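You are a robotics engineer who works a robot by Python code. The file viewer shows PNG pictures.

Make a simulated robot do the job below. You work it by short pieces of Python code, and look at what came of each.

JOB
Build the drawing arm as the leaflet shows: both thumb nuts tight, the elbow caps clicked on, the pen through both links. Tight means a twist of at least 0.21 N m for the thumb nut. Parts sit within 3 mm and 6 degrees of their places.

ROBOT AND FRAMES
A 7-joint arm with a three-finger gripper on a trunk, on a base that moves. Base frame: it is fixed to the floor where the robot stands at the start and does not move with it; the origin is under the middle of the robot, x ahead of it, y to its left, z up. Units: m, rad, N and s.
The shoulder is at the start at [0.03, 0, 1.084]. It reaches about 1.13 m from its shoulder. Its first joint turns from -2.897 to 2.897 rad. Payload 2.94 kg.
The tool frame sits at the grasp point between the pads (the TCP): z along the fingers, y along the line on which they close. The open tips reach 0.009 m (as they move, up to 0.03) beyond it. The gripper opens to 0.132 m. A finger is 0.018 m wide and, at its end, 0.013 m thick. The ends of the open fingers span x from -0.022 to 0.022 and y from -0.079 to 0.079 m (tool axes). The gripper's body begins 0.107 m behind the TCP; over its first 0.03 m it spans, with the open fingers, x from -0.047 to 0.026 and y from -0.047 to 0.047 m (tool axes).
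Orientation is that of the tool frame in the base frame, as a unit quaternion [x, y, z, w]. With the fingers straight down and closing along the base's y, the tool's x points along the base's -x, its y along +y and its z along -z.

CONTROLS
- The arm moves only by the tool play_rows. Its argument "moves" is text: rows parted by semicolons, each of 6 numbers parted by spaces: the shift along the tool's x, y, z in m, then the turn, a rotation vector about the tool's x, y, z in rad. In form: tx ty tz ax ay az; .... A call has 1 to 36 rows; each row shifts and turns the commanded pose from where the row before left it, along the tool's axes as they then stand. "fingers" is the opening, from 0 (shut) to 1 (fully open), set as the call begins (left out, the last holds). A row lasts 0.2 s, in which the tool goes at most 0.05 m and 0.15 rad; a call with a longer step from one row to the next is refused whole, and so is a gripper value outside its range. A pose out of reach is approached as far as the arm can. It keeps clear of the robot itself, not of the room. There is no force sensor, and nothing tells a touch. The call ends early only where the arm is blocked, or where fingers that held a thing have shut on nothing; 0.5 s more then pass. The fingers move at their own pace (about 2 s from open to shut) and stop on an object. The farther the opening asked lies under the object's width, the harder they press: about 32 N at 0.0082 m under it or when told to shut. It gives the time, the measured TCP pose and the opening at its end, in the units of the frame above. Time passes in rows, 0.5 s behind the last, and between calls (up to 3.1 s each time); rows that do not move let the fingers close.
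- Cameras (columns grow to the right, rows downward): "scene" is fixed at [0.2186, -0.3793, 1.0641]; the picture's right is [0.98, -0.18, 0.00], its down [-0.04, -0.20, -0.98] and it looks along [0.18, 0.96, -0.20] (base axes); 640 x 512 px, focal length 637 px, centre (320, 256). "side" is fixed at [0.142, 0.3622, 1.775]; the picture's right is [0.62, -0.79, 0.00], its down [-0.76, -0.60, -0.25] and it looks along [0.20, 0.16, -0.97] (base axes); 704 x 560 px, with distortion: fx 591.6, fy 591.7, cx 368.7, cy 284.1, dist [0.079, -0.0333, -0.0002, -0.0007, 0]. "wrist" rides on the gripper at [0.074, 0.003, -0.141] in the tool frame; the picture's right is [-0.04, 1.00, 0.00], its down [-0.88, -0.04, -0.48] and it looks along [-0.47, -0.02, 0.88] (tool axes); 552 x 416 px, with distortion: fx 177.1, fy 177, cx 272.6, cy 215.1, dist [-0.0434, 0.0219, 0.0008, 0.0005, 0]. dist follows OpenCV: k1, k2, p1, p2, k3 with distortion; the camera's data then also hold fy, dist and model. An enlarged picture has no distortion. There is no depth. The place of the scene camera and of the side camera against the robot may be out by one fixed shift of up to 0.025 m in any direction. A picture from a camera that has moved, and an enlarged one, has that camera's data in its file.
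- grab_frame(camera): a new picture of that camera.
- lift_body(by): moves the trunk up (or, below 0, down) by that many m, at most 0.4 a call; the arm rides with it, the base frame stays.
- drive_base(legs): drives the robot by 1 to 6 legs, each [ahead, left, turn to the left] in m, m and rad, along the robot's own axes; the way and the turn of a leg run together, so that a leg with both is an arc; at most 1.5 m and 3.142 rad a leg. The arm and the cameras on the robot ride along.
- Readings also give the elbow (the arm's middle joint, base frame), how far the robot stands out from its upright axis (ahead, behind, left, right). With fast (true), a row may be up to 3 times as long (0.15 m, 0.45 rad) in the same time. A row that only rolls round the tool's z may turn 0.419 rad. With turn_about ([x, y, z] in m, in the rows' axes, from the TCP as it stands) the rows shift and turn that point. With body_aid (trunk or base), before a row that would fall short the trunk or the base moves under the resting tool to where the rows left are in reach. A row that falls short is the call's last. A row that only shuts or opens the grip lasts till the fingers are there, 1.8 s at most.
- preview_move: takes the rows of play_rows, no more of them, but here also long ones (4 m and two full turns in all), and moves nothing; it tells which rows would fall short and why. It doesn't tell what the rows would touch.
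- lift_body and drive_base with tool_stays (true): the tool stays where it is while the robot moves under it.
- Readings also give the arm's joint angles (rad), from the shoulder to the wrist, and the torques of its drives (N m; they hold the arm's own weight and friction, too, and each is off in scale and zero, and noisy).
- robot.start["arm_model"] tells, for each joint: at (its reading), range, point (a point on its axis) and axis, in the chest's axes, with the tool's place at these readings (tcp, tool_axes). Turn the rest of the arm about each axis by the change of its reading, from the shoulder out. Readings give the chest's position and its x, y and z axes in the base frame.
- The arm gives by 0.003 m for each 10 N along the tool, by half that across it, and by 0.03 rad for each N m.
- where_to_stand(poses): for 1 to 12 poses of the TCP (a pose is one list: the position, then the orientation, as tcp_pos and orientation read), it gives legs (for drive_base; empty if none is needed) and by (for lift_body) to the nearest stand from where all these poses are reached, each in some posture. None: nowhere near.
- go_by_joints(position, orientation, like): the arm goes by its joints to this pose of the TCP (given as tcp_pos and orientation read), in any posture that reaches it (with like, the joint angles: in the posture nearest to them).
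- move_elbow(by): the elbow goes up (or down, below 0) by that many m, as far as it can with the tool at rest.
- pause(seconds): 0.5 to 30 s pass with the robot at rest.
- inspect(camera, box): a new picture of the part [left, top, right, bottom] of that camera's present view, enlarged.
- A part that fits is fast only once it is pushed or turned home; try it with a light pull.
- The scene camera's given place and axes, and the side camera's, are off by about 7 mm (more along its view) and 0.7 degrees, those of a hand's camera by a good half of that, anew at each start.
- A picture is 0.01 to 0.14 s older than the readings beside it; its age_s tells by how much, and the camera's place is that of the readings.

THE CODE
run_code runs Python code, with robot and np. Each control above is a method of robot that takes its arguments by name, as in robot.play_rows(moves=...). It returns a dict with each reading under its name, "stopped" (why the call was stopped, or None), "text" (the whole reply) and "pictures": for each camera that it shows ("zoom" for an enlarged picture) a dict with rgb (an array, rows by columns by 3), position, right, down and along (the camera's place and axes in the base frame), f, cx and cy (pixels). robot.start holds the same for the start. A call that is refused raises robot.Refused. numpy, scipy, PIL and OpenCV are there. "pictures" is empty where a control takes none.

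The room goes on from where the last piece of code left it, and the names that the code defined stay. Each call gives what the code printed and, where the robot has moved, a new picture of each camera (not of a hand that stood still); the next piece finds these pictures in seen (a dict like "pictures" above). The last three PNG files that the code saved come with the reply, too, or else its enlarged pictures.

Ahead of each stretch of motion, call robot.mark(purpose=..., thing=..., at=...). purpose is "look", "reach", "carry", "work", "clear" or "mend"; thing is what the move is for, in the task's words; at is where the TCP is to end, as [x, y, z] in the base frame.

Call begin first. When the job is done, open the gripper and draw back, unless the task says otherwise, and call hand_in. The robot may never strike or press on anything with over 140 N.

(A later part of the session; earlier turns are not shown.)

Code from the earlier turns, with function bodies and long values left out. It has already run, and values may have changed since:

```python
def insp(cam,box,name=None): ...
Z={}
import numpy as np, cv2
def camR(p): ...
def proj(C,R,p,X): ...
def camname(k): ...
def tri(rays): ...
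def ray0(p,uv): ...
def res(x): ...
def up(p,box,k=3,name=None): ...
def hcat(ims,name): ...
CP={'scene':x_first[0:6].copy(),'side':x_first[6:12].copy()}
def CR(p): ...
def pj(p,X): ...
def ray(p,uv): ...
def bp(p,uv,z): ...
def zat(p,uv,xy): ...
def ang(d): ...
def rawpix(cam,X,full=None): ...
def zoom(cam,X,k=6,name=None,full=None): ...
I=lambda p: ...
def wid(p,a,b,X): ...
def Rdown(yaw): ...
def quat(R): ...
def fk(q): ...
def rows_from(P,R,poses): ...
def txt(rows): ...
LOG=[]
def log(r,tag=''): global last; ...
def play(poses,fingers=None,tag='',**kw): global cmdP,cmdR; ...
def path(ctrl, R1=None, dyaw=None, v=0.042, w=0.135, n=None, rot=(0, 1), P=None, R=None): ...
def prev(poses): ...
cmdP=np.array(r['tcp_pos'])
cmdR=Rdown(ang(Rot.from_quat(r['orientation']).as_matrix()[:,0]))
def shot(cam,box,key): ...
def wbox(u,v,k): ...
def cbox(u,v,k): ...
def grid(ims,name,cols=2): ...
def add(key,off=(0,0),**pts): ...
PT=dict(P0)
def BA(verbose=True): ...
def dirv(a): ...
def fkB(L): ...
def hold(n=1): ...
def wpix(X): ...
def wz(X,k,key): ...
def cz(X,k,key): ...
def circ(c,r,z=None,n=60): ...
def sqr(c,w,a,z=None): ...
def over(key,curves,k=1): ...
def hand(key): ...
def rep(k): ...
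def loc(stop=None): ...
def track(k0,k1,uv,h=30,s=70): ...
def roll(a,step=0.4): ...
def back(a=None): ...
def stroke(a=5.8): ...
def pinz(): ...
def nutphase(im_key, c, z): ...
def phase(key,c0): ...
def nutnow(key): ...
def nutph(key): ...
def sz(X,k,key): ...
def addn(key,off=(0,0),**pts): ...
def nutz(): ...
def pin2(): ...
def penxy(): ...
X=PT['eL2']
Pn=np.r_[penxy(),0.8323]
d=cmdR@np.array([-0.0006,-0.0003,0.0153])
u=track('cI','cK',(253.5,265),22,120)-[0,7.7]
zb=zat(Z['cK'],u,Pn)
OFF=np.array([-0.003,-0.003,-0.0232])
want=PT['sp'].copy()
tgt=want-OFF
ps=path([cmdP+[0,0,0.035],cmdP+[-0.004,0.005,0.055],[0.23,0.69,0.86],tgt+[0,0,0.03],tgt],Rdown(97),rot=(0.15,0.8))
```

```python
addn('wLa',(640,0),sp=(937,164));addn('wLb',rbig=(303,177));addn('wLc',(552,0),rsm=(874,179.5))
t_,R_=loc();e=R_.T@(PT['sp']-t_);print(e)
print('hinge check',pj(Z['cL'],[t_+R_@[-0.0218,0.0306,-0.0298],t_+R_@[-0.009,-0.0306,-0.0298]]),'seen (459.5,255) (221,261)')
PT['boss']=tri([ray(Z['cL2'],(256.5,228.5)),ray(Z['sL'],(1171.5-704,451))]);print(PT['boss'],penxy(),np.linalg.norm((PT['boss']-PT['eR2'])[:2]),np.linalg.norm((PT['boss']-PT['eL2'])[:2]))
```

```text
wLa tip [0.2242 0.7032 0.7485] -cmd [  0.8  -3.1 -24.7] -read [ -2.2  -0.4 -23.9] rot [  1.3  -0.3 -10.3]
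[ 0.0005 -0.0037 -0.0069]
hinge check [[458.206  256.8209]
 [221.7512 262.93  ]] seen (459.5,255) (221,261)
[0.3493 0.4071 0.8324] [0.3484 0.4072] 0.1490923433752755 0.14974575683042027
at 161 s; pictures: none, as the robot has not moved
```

```python
d=cmdR@np.array([0.0003,-0.0039,0.001])
r=play([(cmdP+d,cmdR)]*5,fingers=0.0,tag='close spacer')
assert 0.015<r['gripper_width']<0.024
grid([cz(want+[0,0,0.025],6.4,'cM'),wz(want+[0,0,0.02],4.5,'wMa')],'c.png')
X=PT['eR2'];want=X+[0,0,0.002+0.008]
tgt=want-np.array([-0.0025,-0.0035,-0.0228])
robot.mark(purpose='carry',thing='spacer',at=(tgt-[0,0,0.037]).tolist())
ps=path([cmdP+[0,0,0.10],[0.36,0.52,0.895],tgt+[-0.01,0.012,0.025],tgt],Rdown(71),rot=(0.1,0.9));prev(ps)
r=play(ps,tag='spacer over pin')
grid([cz(X+[0,0,0.01],6.4,'cN'),wz(X+[0,0,0.005],7,'wNa')],'a.png')
grid([wz(PT['shR'],5,'wNb'),wz((PT['pBR']+PT['pFR'])/2,3,'wNc'),wz(PT['boss'],5,'wNd'),wz(PT['shL'],5,'wNe')],'b.png')
```

```text
close spacer t 162.1 stopped None | cmd [0.2195 0.7061 0.7722] meas-cmd mm [ 2.5 -1.6  1. ] rot mrad [ -4.3   1.2 -11.8] w 0.0186
   q [-1.054, 0.429, 0.625, 1.47, 0.002, 0.614, 2.714] tau [-0.05, -30.47, -21.52, -9.82, 0.07, 0.07, -0.15] trunk -0.148
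c.png tile 640 512
15 every row is in reach
spacer over pin t 165.5 stopped None | cmd [0.4921 0.3602 0.8679] meas-cmd mm [-0.5 -5.3  2. ] rot mrad [-2.8  0.5 -2.2] w 0.0186
   q [-0.23, 0.106, 0.628, 1.742, -0.002, 0.661, 2.339] tau [-0.52, -22.67, -19.7, -10.45, -0.03, 0.0, -0.07] trunk -0.148
a.png tile 640 512
b.png tile 552 417
at 166 s; pictures: scene, wrist, side, c.png, a.png, b.png
```

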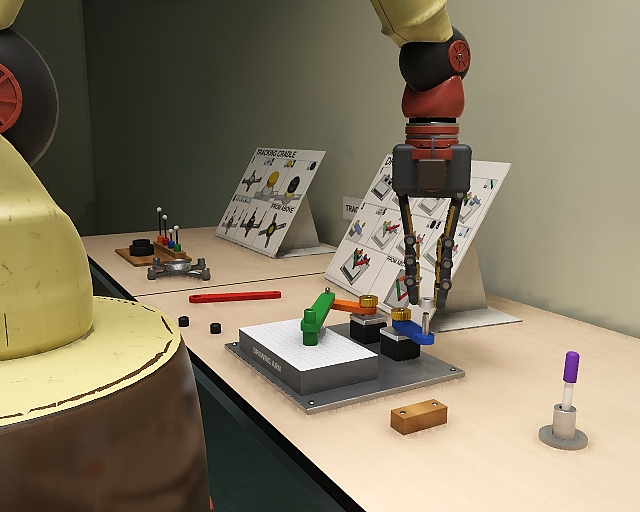

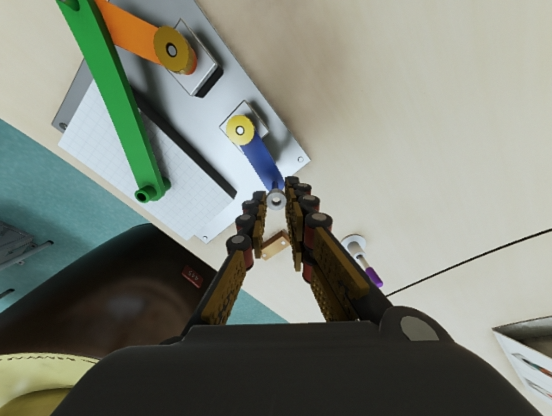

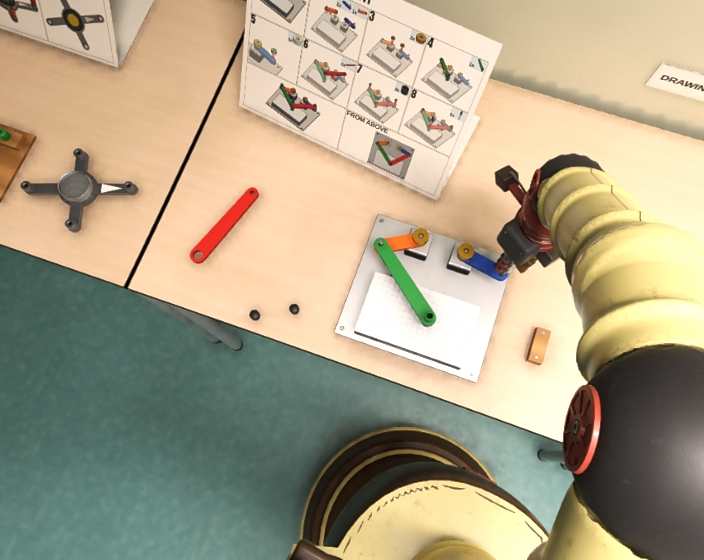

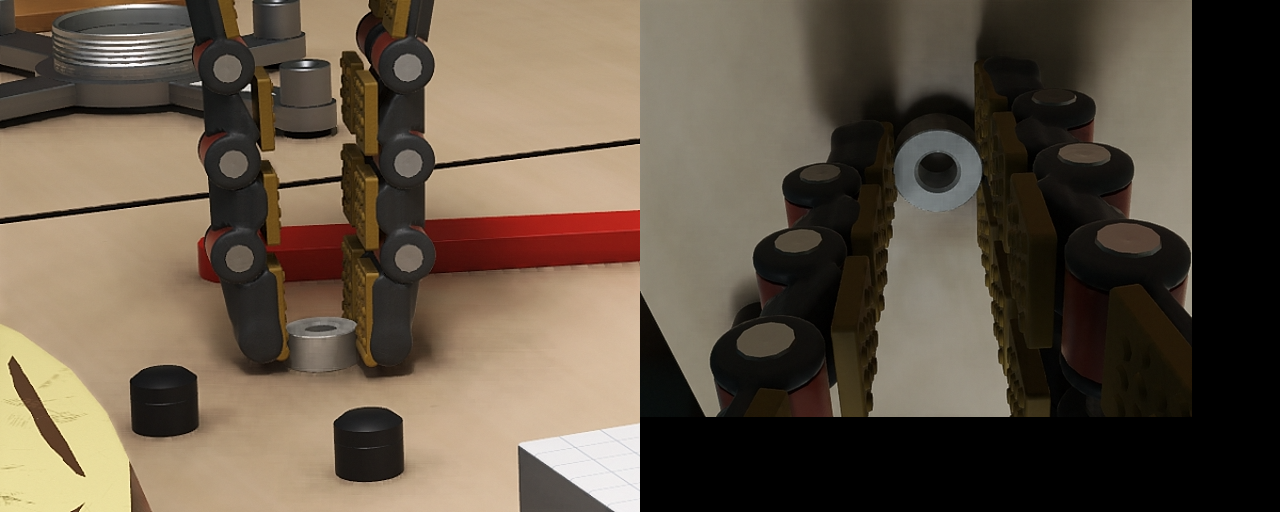

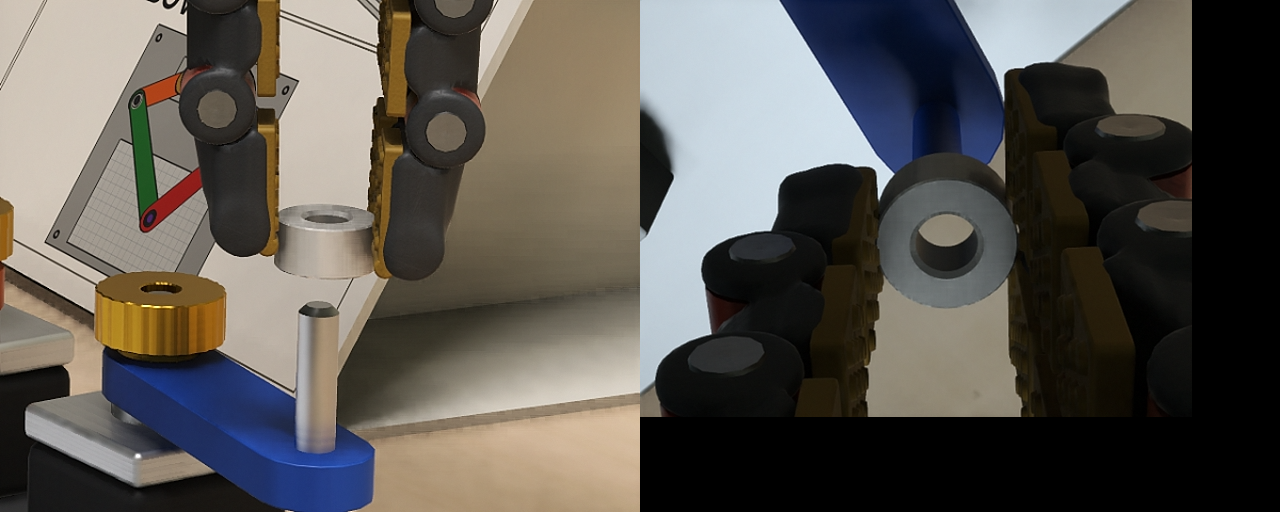

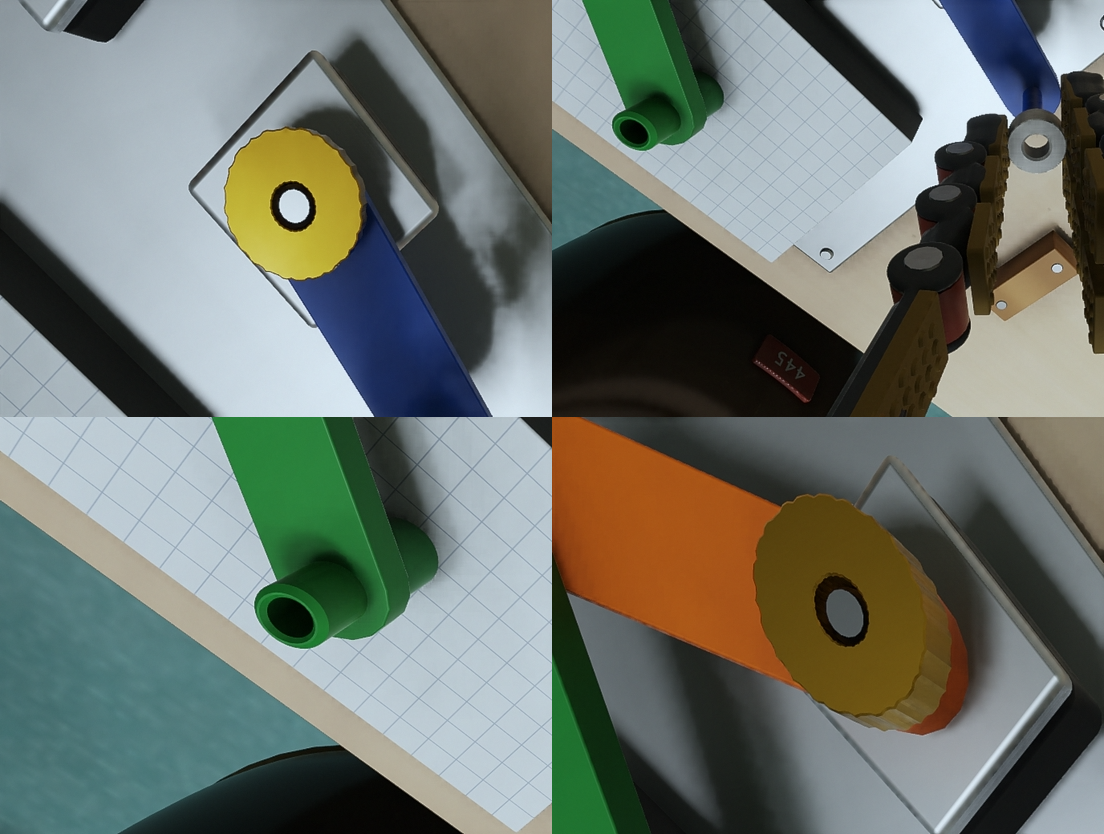

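```python
addn('wNa',(640,0),s_=(947.3,244.3));addn('cN',s_=(326.5,217));addn('wNb',shR=(294.5,206));addn('wNe',(552,417),shL=(844.5,613.3));addn('wNd',(0,417),boss=(288,618));addn('wNc',(552,0),pFR=(772.5,262),pBR=(912.5,141),sFR=(824.5,254.5))
t_,R_=loc();e=PT['eR2']-PT['s_%d'%len(LOG)];print(e)
assert np.linalg.norm(e[:2])<0.004
d=np.array([e[0],e[1],e[2]+0.005])
r=play(path([cmdP+[d[0],d[1],-0.002],cmdP+[d[0],d[1],-0.006],cmdP+d],v=0.0045),tag='lower spacer')
grid([cz(X+[0,0,0.01],6.4,'cO'),wz(X+[0,0,0.005],7,'wOa')],'a.png')
print(zat(Z['cO'],track('cN','cO',(326.5,225),25,90)-[0,8],X),fkB(LOG[-1])[0]-fkB(LOG[-2])[0])
```

```text
res wNc pFR [-1.   0.2]
  res wNc pBR [-1.   0.7]
  res wNc sFR [1.7 0.6]
wNa tip [0.4897 0.3551 0.8459] -cmd [ -2.4  -5.1 -22. ] -read [ -1.9   0.2 -24. ] rot [-1.3 -1.8 -3.8]
   s_74 [0.49   0.3551 0.8533] in hand [ 0.0001  0.0003 -0.0074]
[-0.0004  0.0016 -0.0182]
lower spacer t 166.8 stopped None | cmd [0.4917 0.3618 0.8546] meas-cmd mm [-0.3 -4.7  4.6] rot mrad [-3.5  4.9 -2.2] w 0.0186
   q [-0.236, 0.127, 0.637, 1.73, -0.003, 0.648, 2.346] tau [-0.87, -19.54, -17.98, -10.07, 0.05, -0.73, -0.09] trunk -0.148
a.png tile 640 512
[0.4895 0.3568 0.8428] [-0.0013  0.0039 -0.0101]
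at 167 s; pictures: scene, wrist, side, a.png
```

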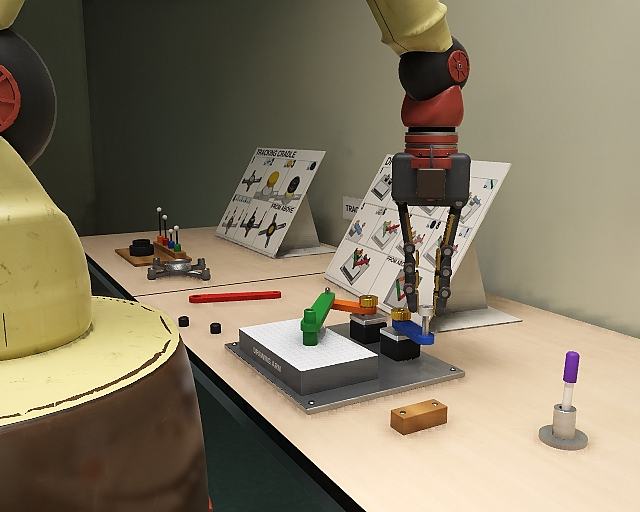

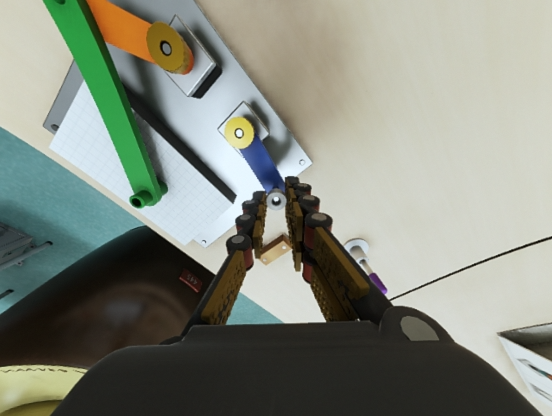

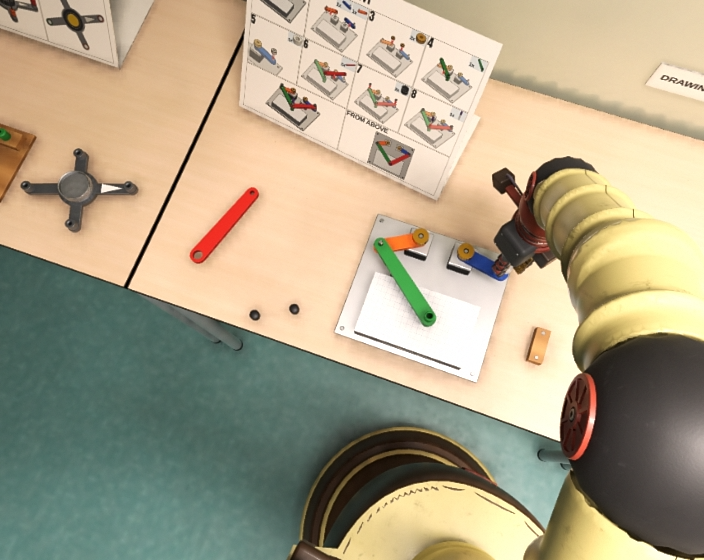

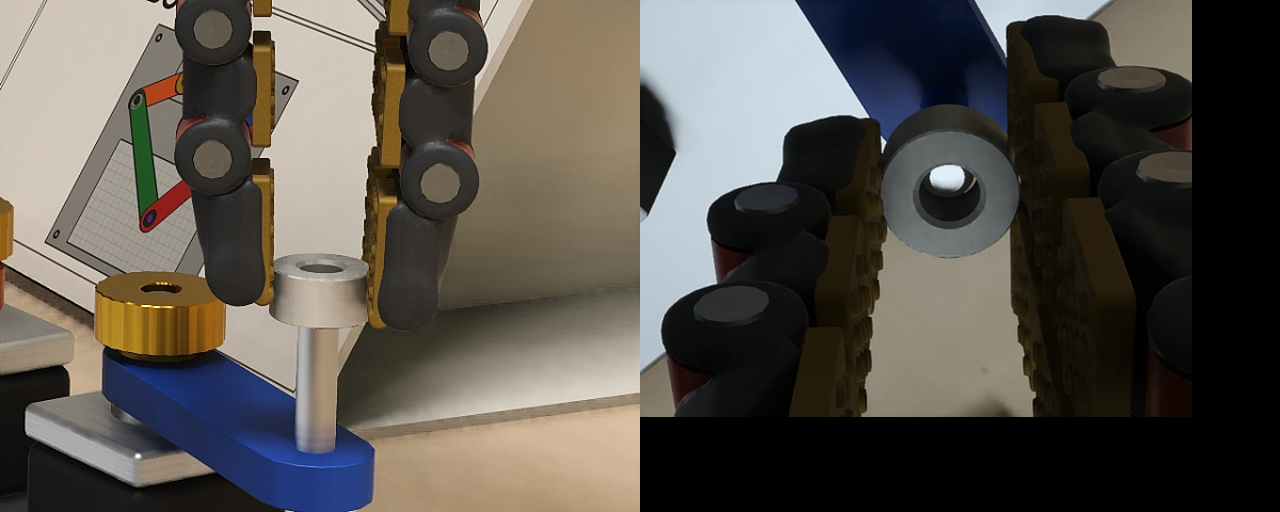

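```python
CP[Z['wOa']['cam']]=CP[Z['wNa']['cam']].copy()
e=bp(Z['wOa'],(946.5-640,180),0.8351)-bp(Z['wOa'],(950.3-640,194),0.8428);print(e,cmdR.T@e)
d=np.r_[e[:2],0]
r=play([(cmdP+d*0.6+[0,0,0.001],cmdR),(cmdP+d+[0,0,0.001],cmdR),(cmdP+d+[0,0,-0.001],cmdR)],tag='centre spacer')
grid([cz(X+[0,0,0.01],6.4,'cP'),wz(X+[0,0,0.005],7,'wPa')],'a.png')
print(zat(Z['cP'],track('cO','cP',(321,275),25,90)-[0,8],X),fkB(LOG[-1])[0]-fkB(LOG[-2])[0])
```

```text
[-0.0009 -0.001  -0.0077] [-0.0013 -0.0005  0.0077]
centre spacer t 167.9 stopped None | cmd [0.4909 0.3608 0.8536] meas-cmd mm [-0.5 -3.6  1.6] rot mrad [-3.9  2.1 -2.2] w 0.0186
   q [-0.236, 0.127, 0.642, 1.735, -0.003, 0.635, 2.346] tau [-0.95, -23.91, -20.13, -10.27, 0.23, -0.12, -0.13] trunk -0.148
a.png tile 640 512
[0.4895 0.3568 0.8385] [-0.0007 -0.0011 -0.0037]
at 168 s; pictures: scene, wrist, side, a.png
```

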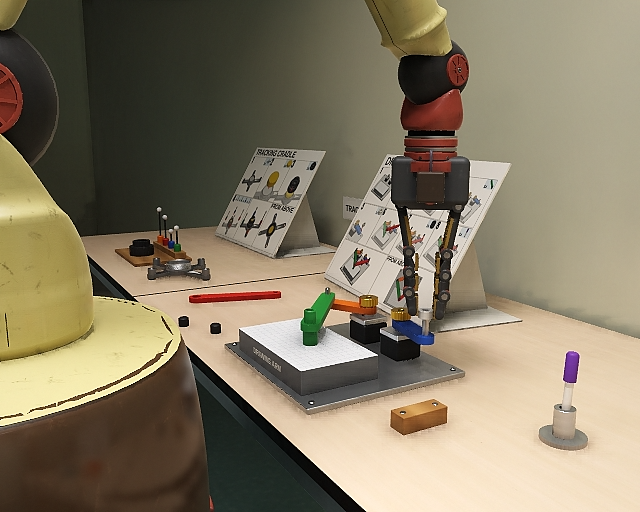

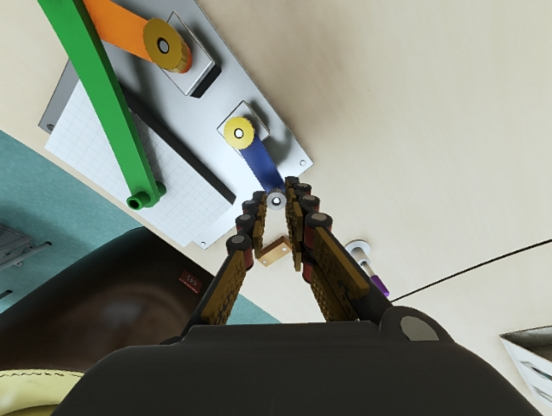

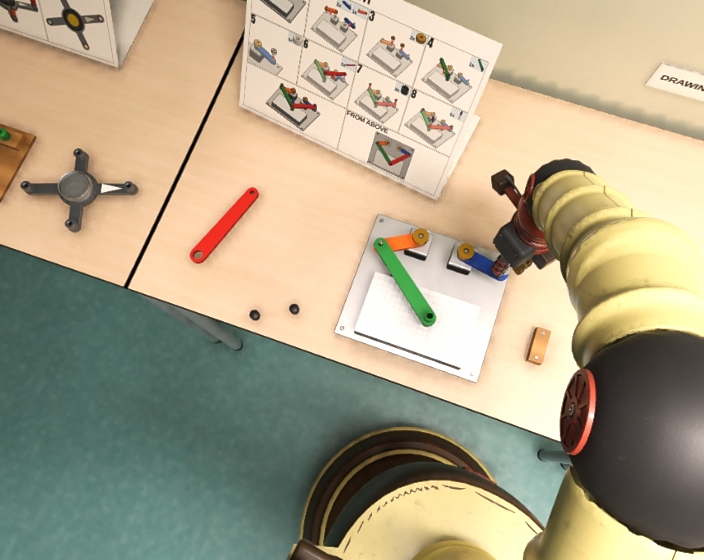

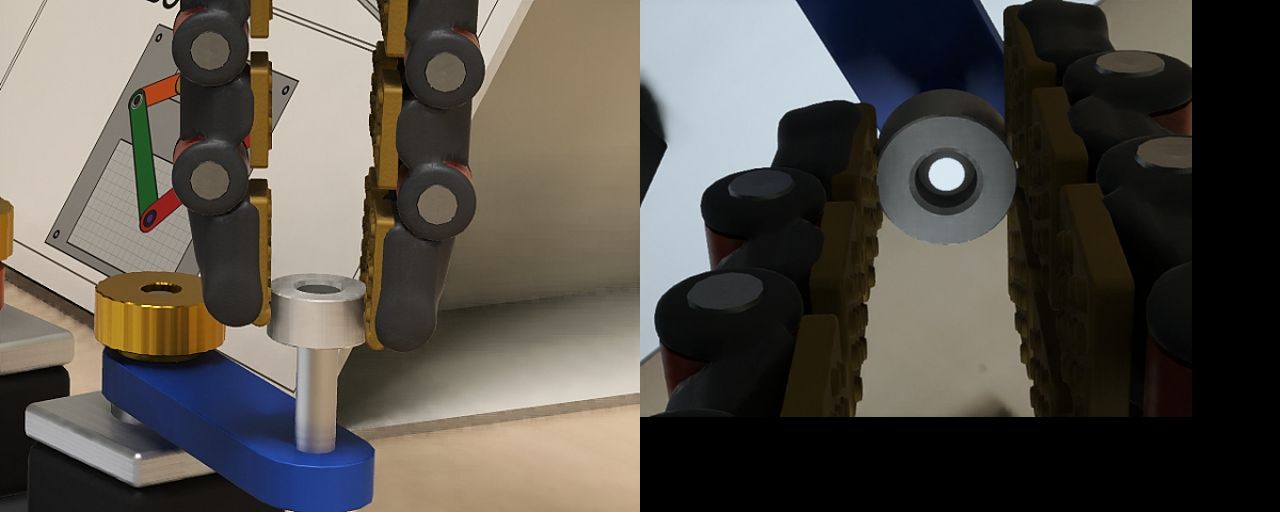

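```python
r=play(path([cmdP+[0.0002,-0.0002,-0.0234]],v=0.008),tag='seat spacer')
cz(X+[0,0,0.0],6.4,'cQ').save('a.png');print(fkB(LOG[-1])[0]-fkB(LOG[-2])[0],pj(Z['cQ'],np.r_[X[:2],0.8153]))
```

```text
seat spacer t 169.2 stopped None | cmd [0.4911 0.3606 0.8302] meas-cmd mm [-0.4 -4.   1.8] rot mrad [-3.9  2.1 -2.2] w 0.0186
   q [-0.236, 0.159, 0.665, 1.726, -0.003, 0.592, 2.346] tau [-0.83, -23.47, -19.68, -9.95, 0.29, -0.02, -0.1] trunk -0.148
[-0.0012 -0.0005 -0.0238] [[316.5532 348.7304]]
at 169 s; pictures: scene, wrist, side, a.png
```

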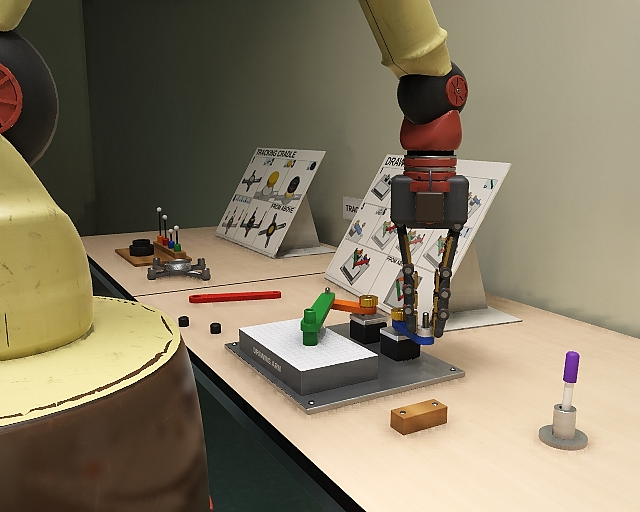

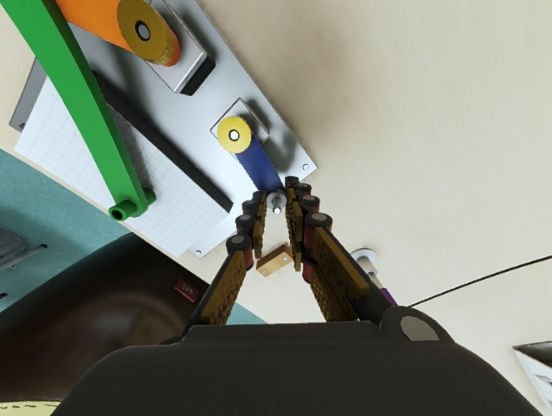

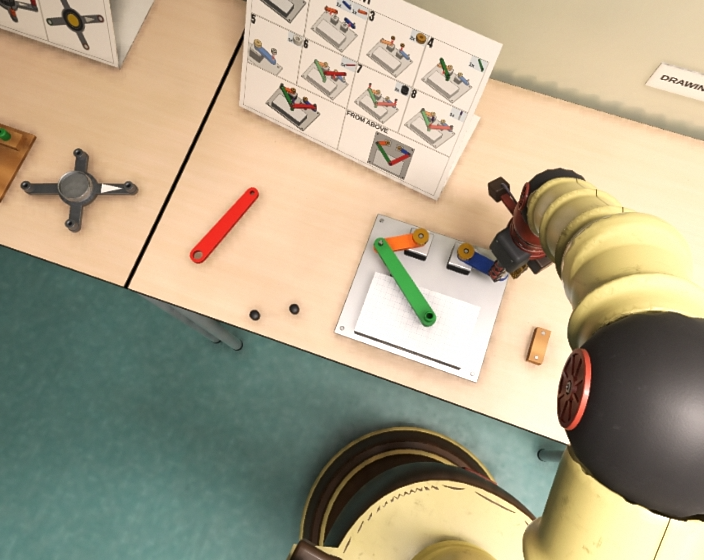

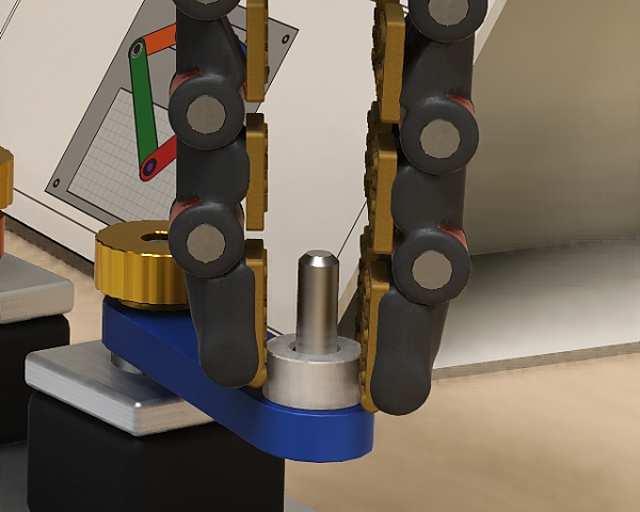

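```python
robot.mark(purpose='clear',thing='spacer',at=(cmdP+[0,0,0.05]).tolist())
r=play(hold(),fingers=0.039/0.132,tag='release spacer')
OFF=np.array([0.0005,-0.003,-0.0247])
ar=ang(PT['rbig']-PT['rsm'])%360;print(ar)
want=PT['rbig']-0.074*dirv(ar);want[2]=0.7495
tgt=want-OFF
robot.mark(purpose='reach',thing='red link',at=tgt.tolist())
ps=path([cmdP+[0,0,0.045],cmdP+[-0.005,0.01,0.07],[0.29,0.76,0.88],tgt+[0,0,0.04],tgt],Rdown(ar),rot=(0.08,0.92));prev(ps)
r=play(ps,tag='to red')
grid([cz(want+[0,0,0.025],5.5,'cR'),sz((PT['boss']+PT['eR2'])/2,5.5,'sR')],'a.png')
grid([wz(PT['rbig'],5,'wRb'),wz(PT['rsm'],6,'wRc'),wz((PT['cA']+PT['cB'])/2,4,'wRd'),wz(PT['sBL'],5,'wRe')],'c.png')
```

```text
release spacer t 170.4 stopped None | cmd [0.4911 0.3606 0.8302] meas-cmd mm [-0.1 -3.5  1.5] rot mrad [-5.6  0.9 -2.2] w 0.0386
   q [-0.236, 0.161, 0.665, 1.724, -0.005, 0.592, 2.346] tau [-0.37, -23.96, -19.94, -9.73, 0.02, 0.06, -0.11] trunk -0.148
180.92714934567906
20 every row is in reach
to red t 174.9 stopped None | cmd [0.2736 0.8063 0.7742] meas-cmd mm [ 3.2 -2.7  0.4] rot mrad [ -6.   -4.  -10.2] w 0.0386
   q [-1.028, 0.689, 0.48, 1.161, -0.007, 0.812, 1.229] tau [0.52, -35.56, -23.08, -12.1, 0.11, -0.03, -0.17] trunk -0.148
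a.png tile 704 563
c.png tile 552 417
at 175 s; pictures: scene, wrist, side, a.png, c.png
```

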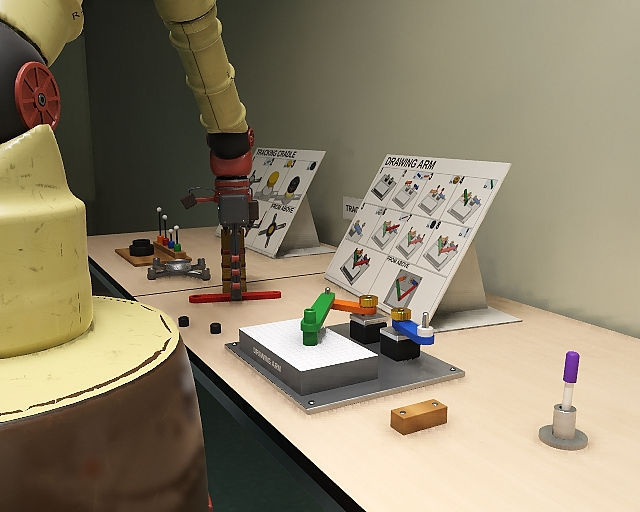

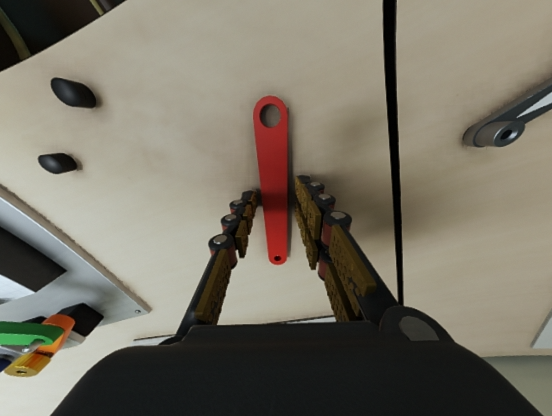

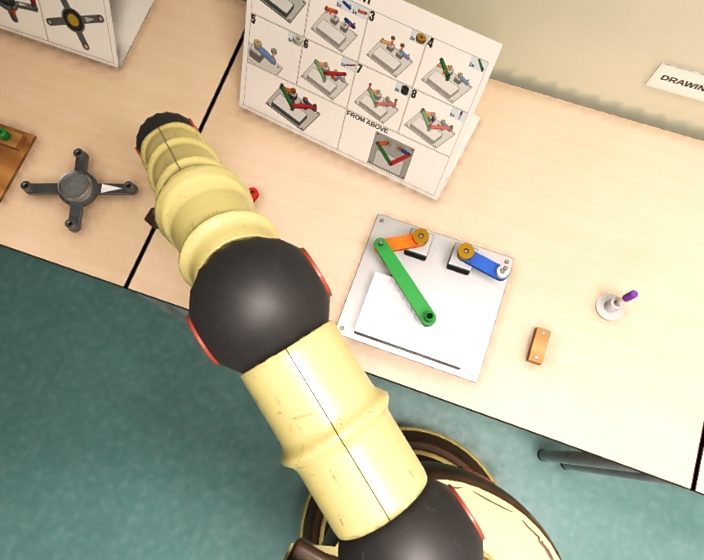

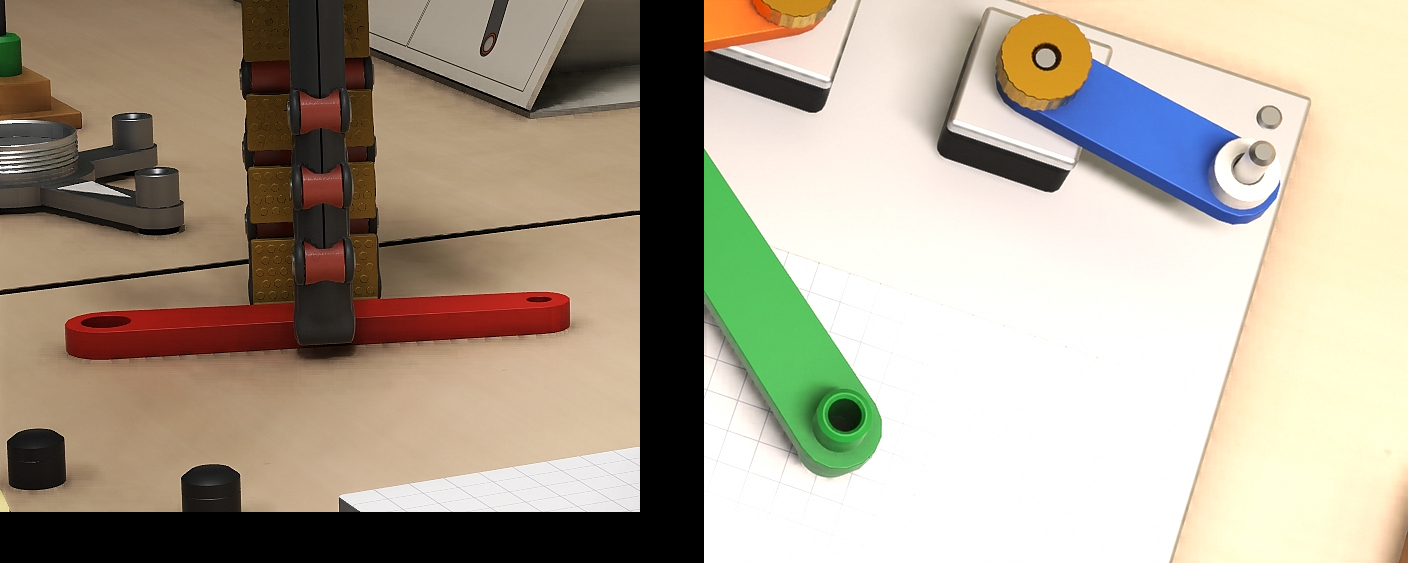

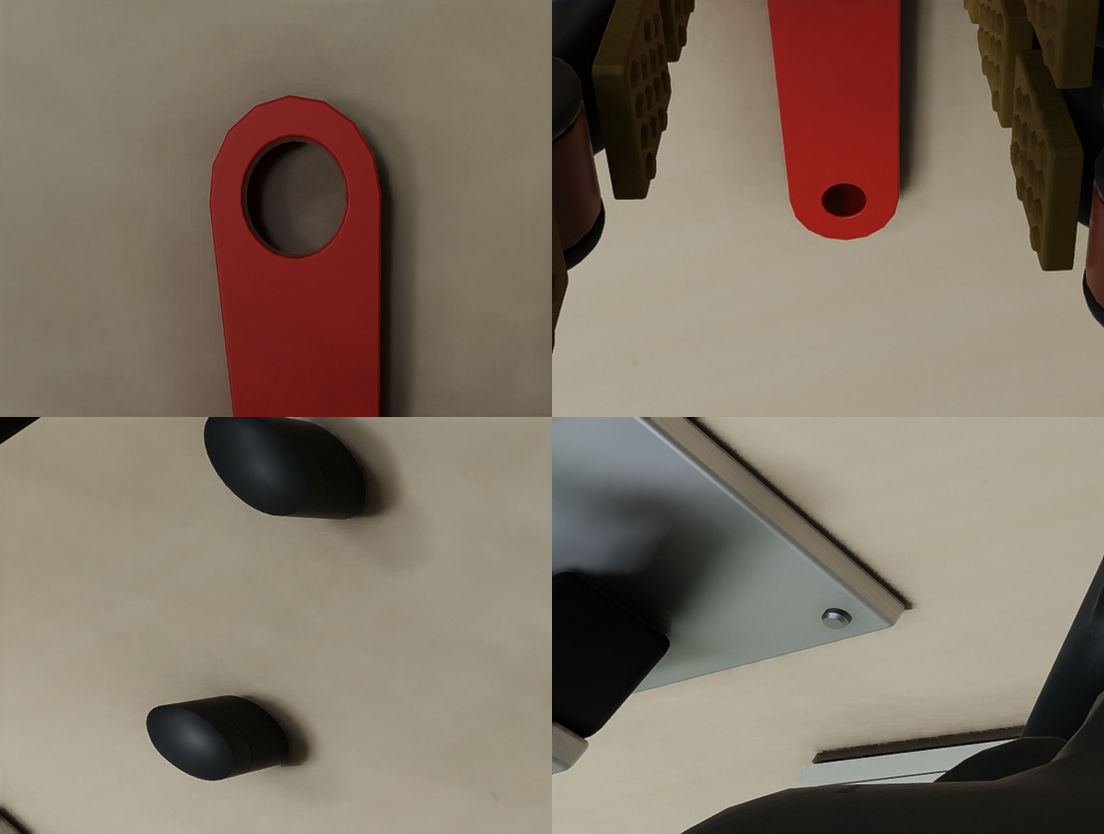

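```python
addn('wRb',rbig=(295.5,198.5));addn('wRc',(552,0),rsm=(843.5,200.3));addn('wRe',(552,417),sBL=(833.5,620.5))
t_,R_=loc();eb=R_.T@(PT['rbig']-t_);es=R_.T@(PT['rsm']-t_);print(eb,es)
dz=0.7478-t_[2];assert -0.004<dz<0.001
r=play([(cmdP+[0,0,dz]+cmdR[:,1]*(eb[1]+es[1])/2,cmdR)]*4,fingers=0.0,tag='close red')
grid([wz(PT['rbig'],5,'wSb'),wz(PT['rsm'],6,'wSc'),wz(PT['sBL'],5,'wSe')],'c.png')
cz(want+[0,0,0.025],5.5,'cS').save('a.png')
PT['boss']=tri([ray(Z['cL2'],(256.5,228.5)),ray(Z['sR'],(844.5-704,414.5)),ray(Z['wNd'],(288,618-417))]);print(PT['boss'],bp(Z['sR'],(1262.5-704,152),0.8351))
```

```text
wRb tip [0.2743 0.8045 0.7503] -cmd [  0.7  -1.8 -23.9] -read [ -2.5   0.9 -24.3] rot [ -5.5  -2.8 -10.4]
[ 0.0742 -0.002  -0.0053] [-0.0758 -0.0004 -0.0048]
close red t 175.8 stopped None | cmd [0.2736 0.805  0.7717] meas-cmd mm [ 2.6 -4.2  0.1] rot mrad [-8.  -0.1 -2.2] w 0.0256
   q [-1.026, 0.689, 0.482, 1.162, -0.007, 0.808, 1.218] tau [-0.43, -36.07, -23.89, -12.22, 0.0, 0.13, -0.09] trunk -0.148
c.png tile 552 417
[0.3492 0.4072 0.8324] [0.4893 0.3569 0.8351]
at 176 s; pictures: scene, wrist, side, c.png, a.png
```

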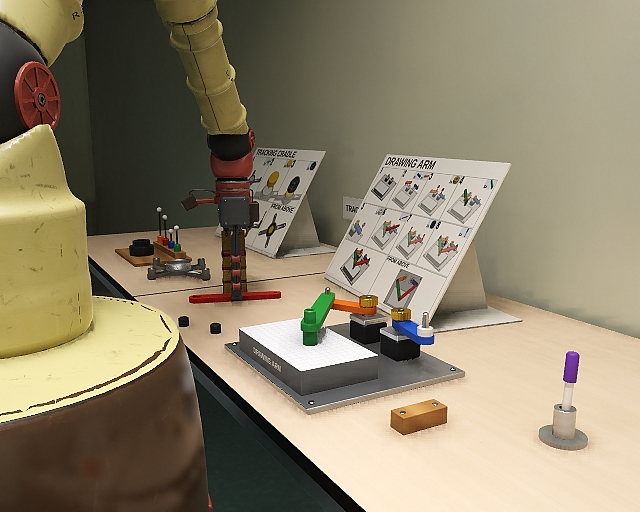

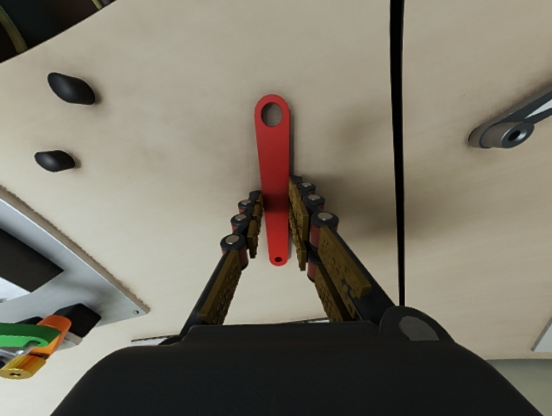

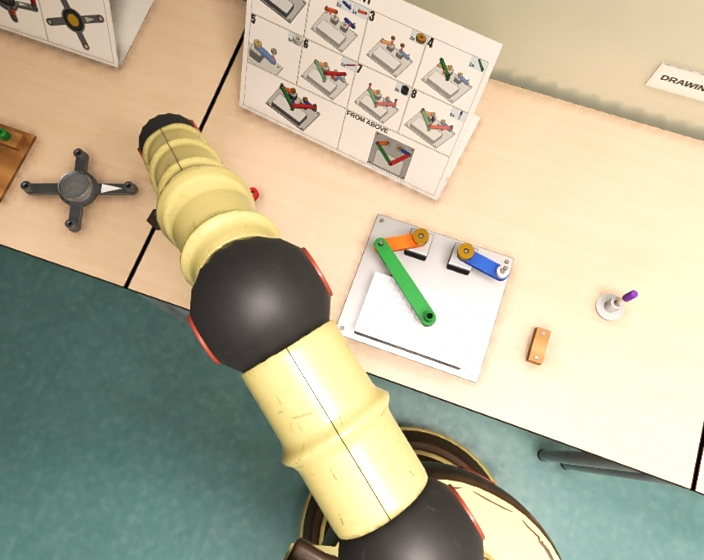

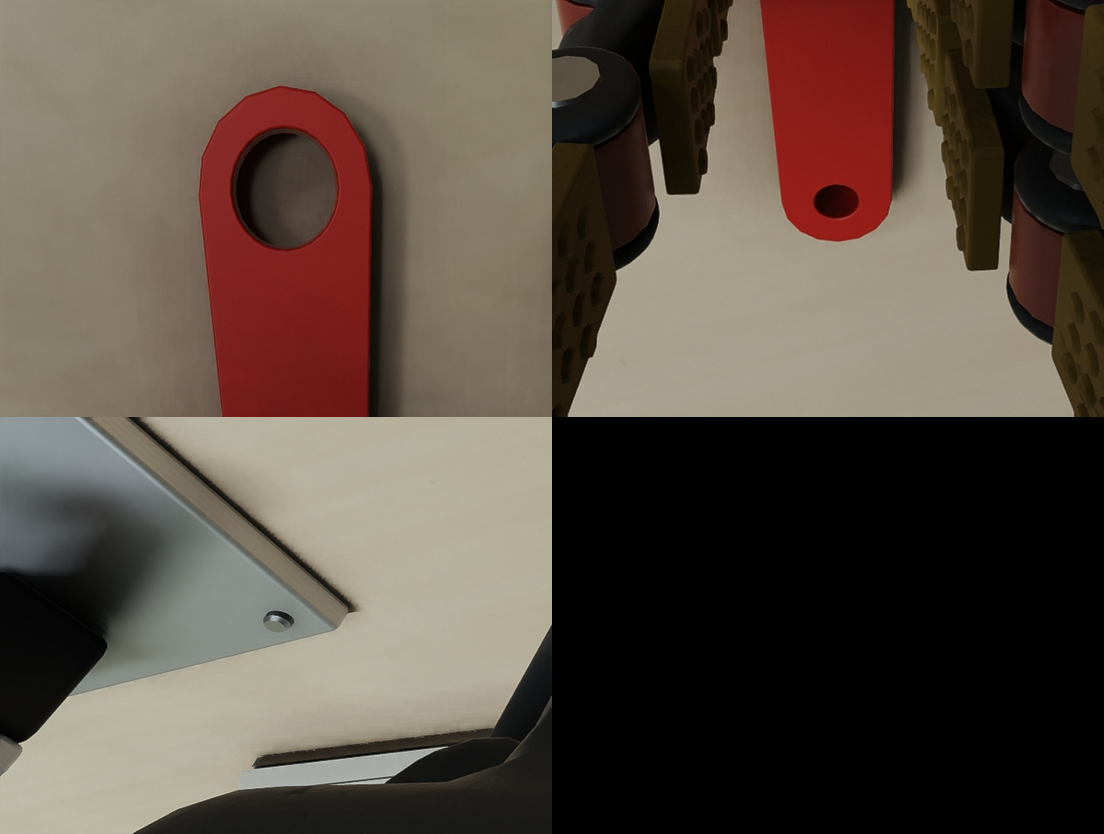

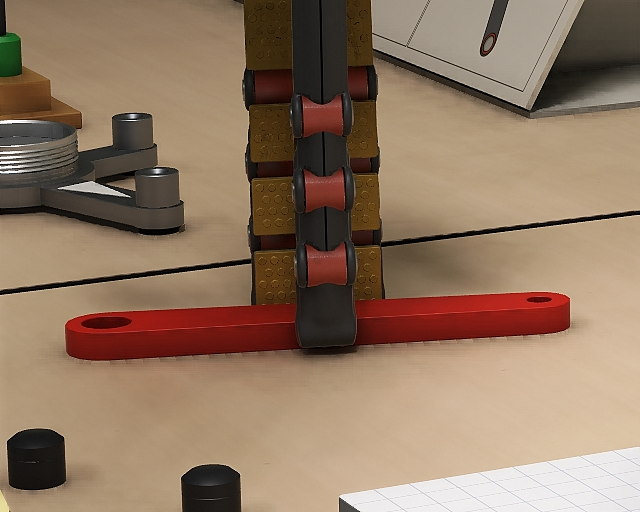

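```python
addn('wSb',rb_=(285,190));addn('wSc',(552,0),rs_=(836,201.5));addn('wSe',(0,417),sBL=(275.5,624));addn('cS',rb_=(107,323),rs_=(539.5,299.7))
t_,R_=loc();n=len(LOG);bT=R_.T@(PT['rb_%d'%n]-t_);sT=R_.T@(PT['rs_%d'%n]-t_)
PT['eR2'][:2]=[0.4894,0.3567]
yawT=ang(Rdown(0)@(bT-sT));aR=ang(PT['boss']-PT['eR2']);print(yawT,aR)
R1=Rdown(aR-yawT+0.2)
want=np.r_[(PT['boss']+PT['eR2'])[:2]/2,0.8351+0.010+0.006]
tgt=want-R1@((bT+sT)/2)-np.array([-0.0028,-0.0046,-0.0224])
robot.mark(purpose='carry',thing='red link',at=(tgt-[0,0,0.026]).tolist())
ps=path([cmdP+[0,0,0.105],[0.35,0.56,0.895],tgt+[-0.005,0.015,0.025],tgt],R1,rot=(0.1,0.9));prev(ps)
r=play(ps,tag='red over')
grid([wz(PT['boss'],7,'wTb'),wz(PT['eR2'],7,'wTc'),wz((PT['shL']+PT['shR'])/2,3.6,'wTd'),wz((PT['pFR']+PT['sFR'])/2,5,'wTe')],'c.png')
grid([cz(PT['boss']+[0.03,0,0.005],6.4,'cT1'),cz(PT['eR2']+[-0.03,0,0.005],6.4,'cT2')],'a.png')
sz((PT['boss']+PT['eR2'])/2,5.5,'sT').save('b.png')
```

```text
wSb tip [0.2753 0.8025 0.7475] -cmd [  1.7  -2.5 -24.1] -read [ -0.9   1.7 -24.3] rot [-8.2  0.6 -2.5]
   rb_80 [0.2003 0.8008 0.7553] in hand [ 0.075  -0.0008 -0.0077]
   rs_80 [0.3503 0.804  0.7554] in hand [-0.075   0.0004 -0.0079]
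0.42943158494525613 160.1918820135807
15 every row is in reach
red over t 179.2 stopped None | cmd [0.4222 0.3867 0.8657] meas-cmd mm [-1.2 -2.4  0.7] rot mrad [-8.2 -0.6 -8.2] w 0.0256
   q [-0.358, 0.01, 0.665, 1.855, -0.01, 0.609, 0.927] tau [-0.29, -20.14, -19.12, -10.14, -0.01, 0.13, -0.06] trunk -0.148
c.png tile 552 417
a.png tile 640 512
at 179 s; pictures: scene, wrist, side, c.png, a.png, b.png
```

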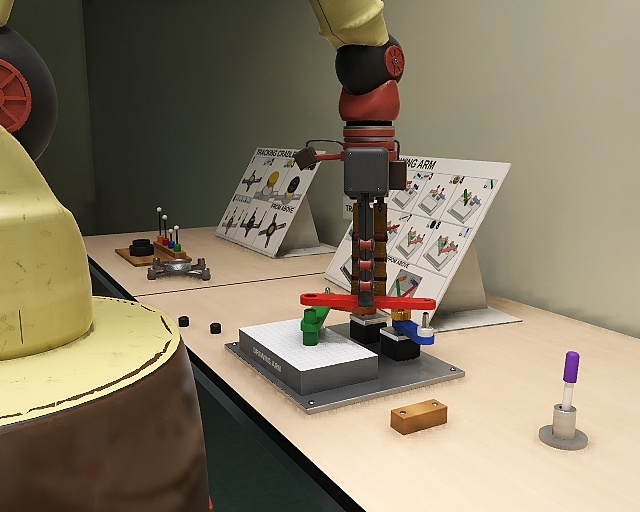

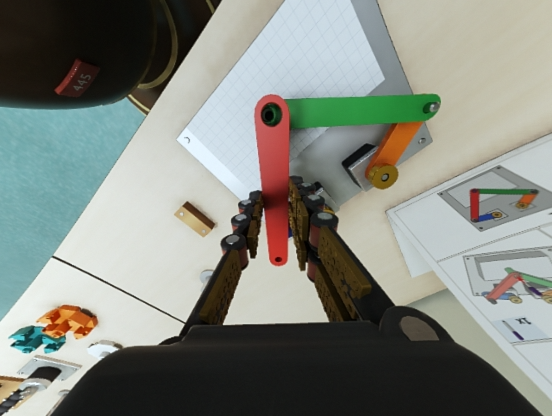

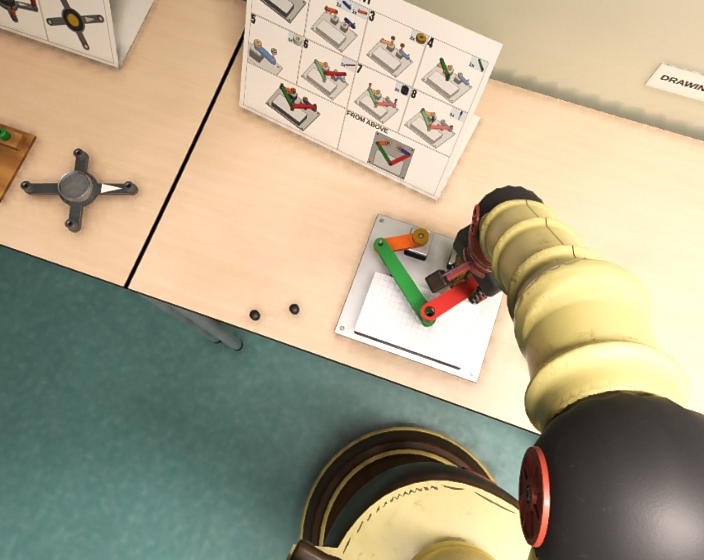

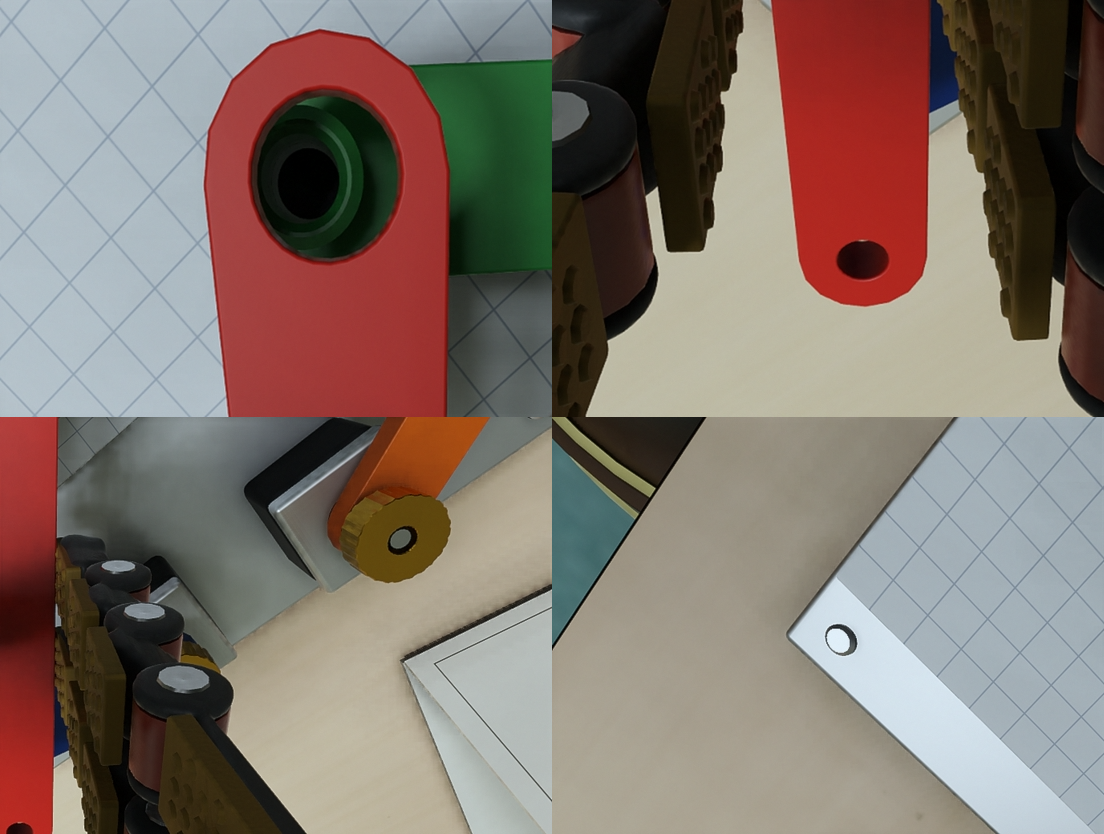

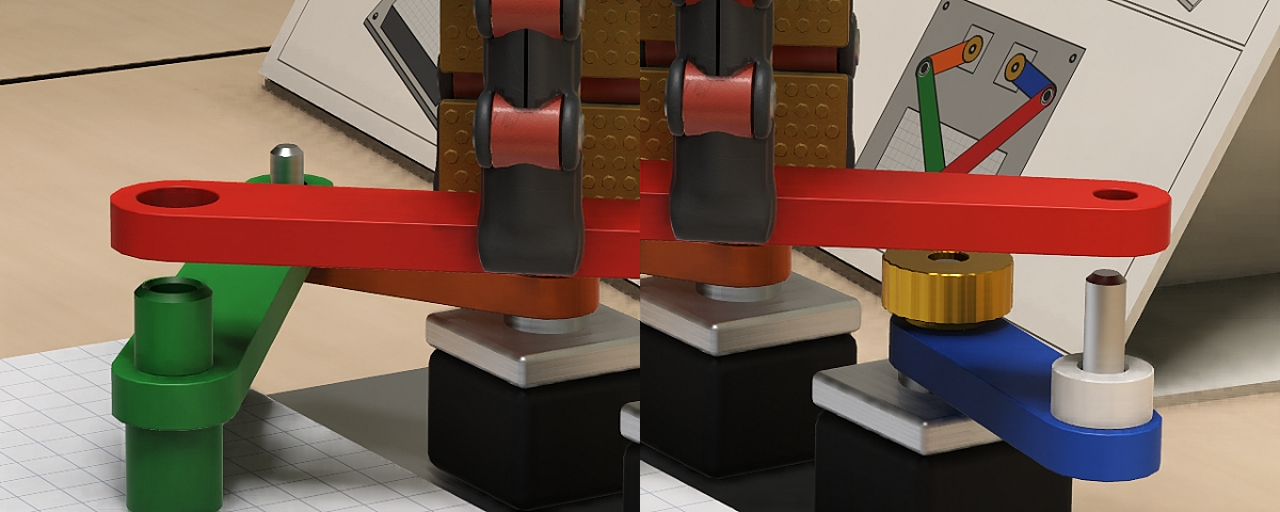

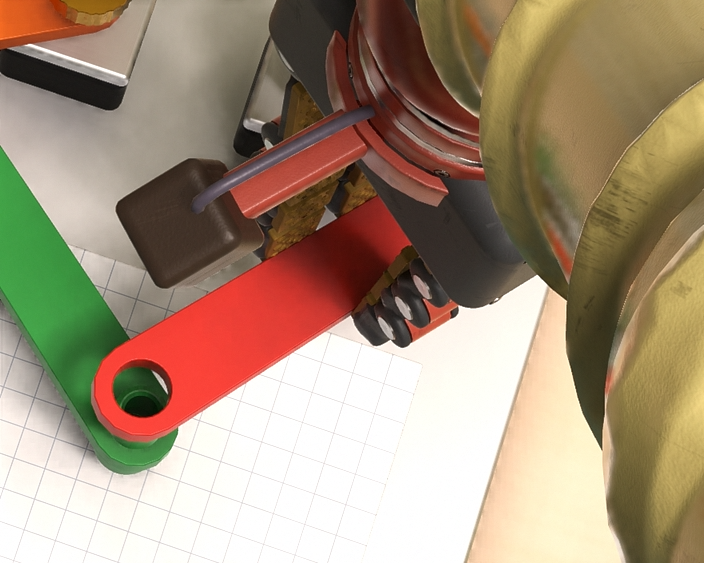

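```python
addn('wTb',rb_=(325.7,178.3));addn('wTc',(552,0),rs_=(862.8,260.5));addn('wTd',(0,417),shL=(400.5,538));addn('wTe',(552,417),sFR=(838,640.5),pFR=(836,574.5))
addn('cT1',rb_=(177,197.3));addn('cT2',(640,0),rs_=(1115.3,195));addn('sT',rb_=(142.3,388))
t_,R_=loc();n=len(LOG)
print('big',R_.T@(PT['boss']-PT['rb_%d'%n]),'small',R_.T@(PT['eR2']-PT['rs_%d'%n]))
print(pj(Z['cT2'],PT['eR2'])+[640,0],pj(Z['cT1'],PT['boss']))
B=PT['boss']
grid([over('wTb',[circ(B,.0055),circ(B,.0065),circ(B,.008,B[2]-.002)],2).crop((400,130,952,547)),wz(PT['eL2'],6,'wTf')],'a.png');print(pj(Z['wTf'],PT['eL2'])+[552,0])
```

```text
wTb tip [0.4213 0.3845 0.8423] -cmd [ -0.9  -2.2 -23.4] -read [  0.3   0.2 -24.1] rot [ -3.8  -0.3 -10. ]
   rb_81 [0.3509 0.4101 0.8502] in hand [ 0.075  -0.0009 -0.008 ]
   rs_81 [0.4917 0.3586 0.8504] in hand [-0.075   0.0005 -0.0079]
big [ 0.0005 -0.0033  0.0178] small [ 0.0015 -0.0026  0.0153]
[[1105.7305  272.2254]] [[173.1468 285.996 ]]
a.png tile 552 417
[[868.9012 178.7721]]
at 179 s; pictures: a.png
```

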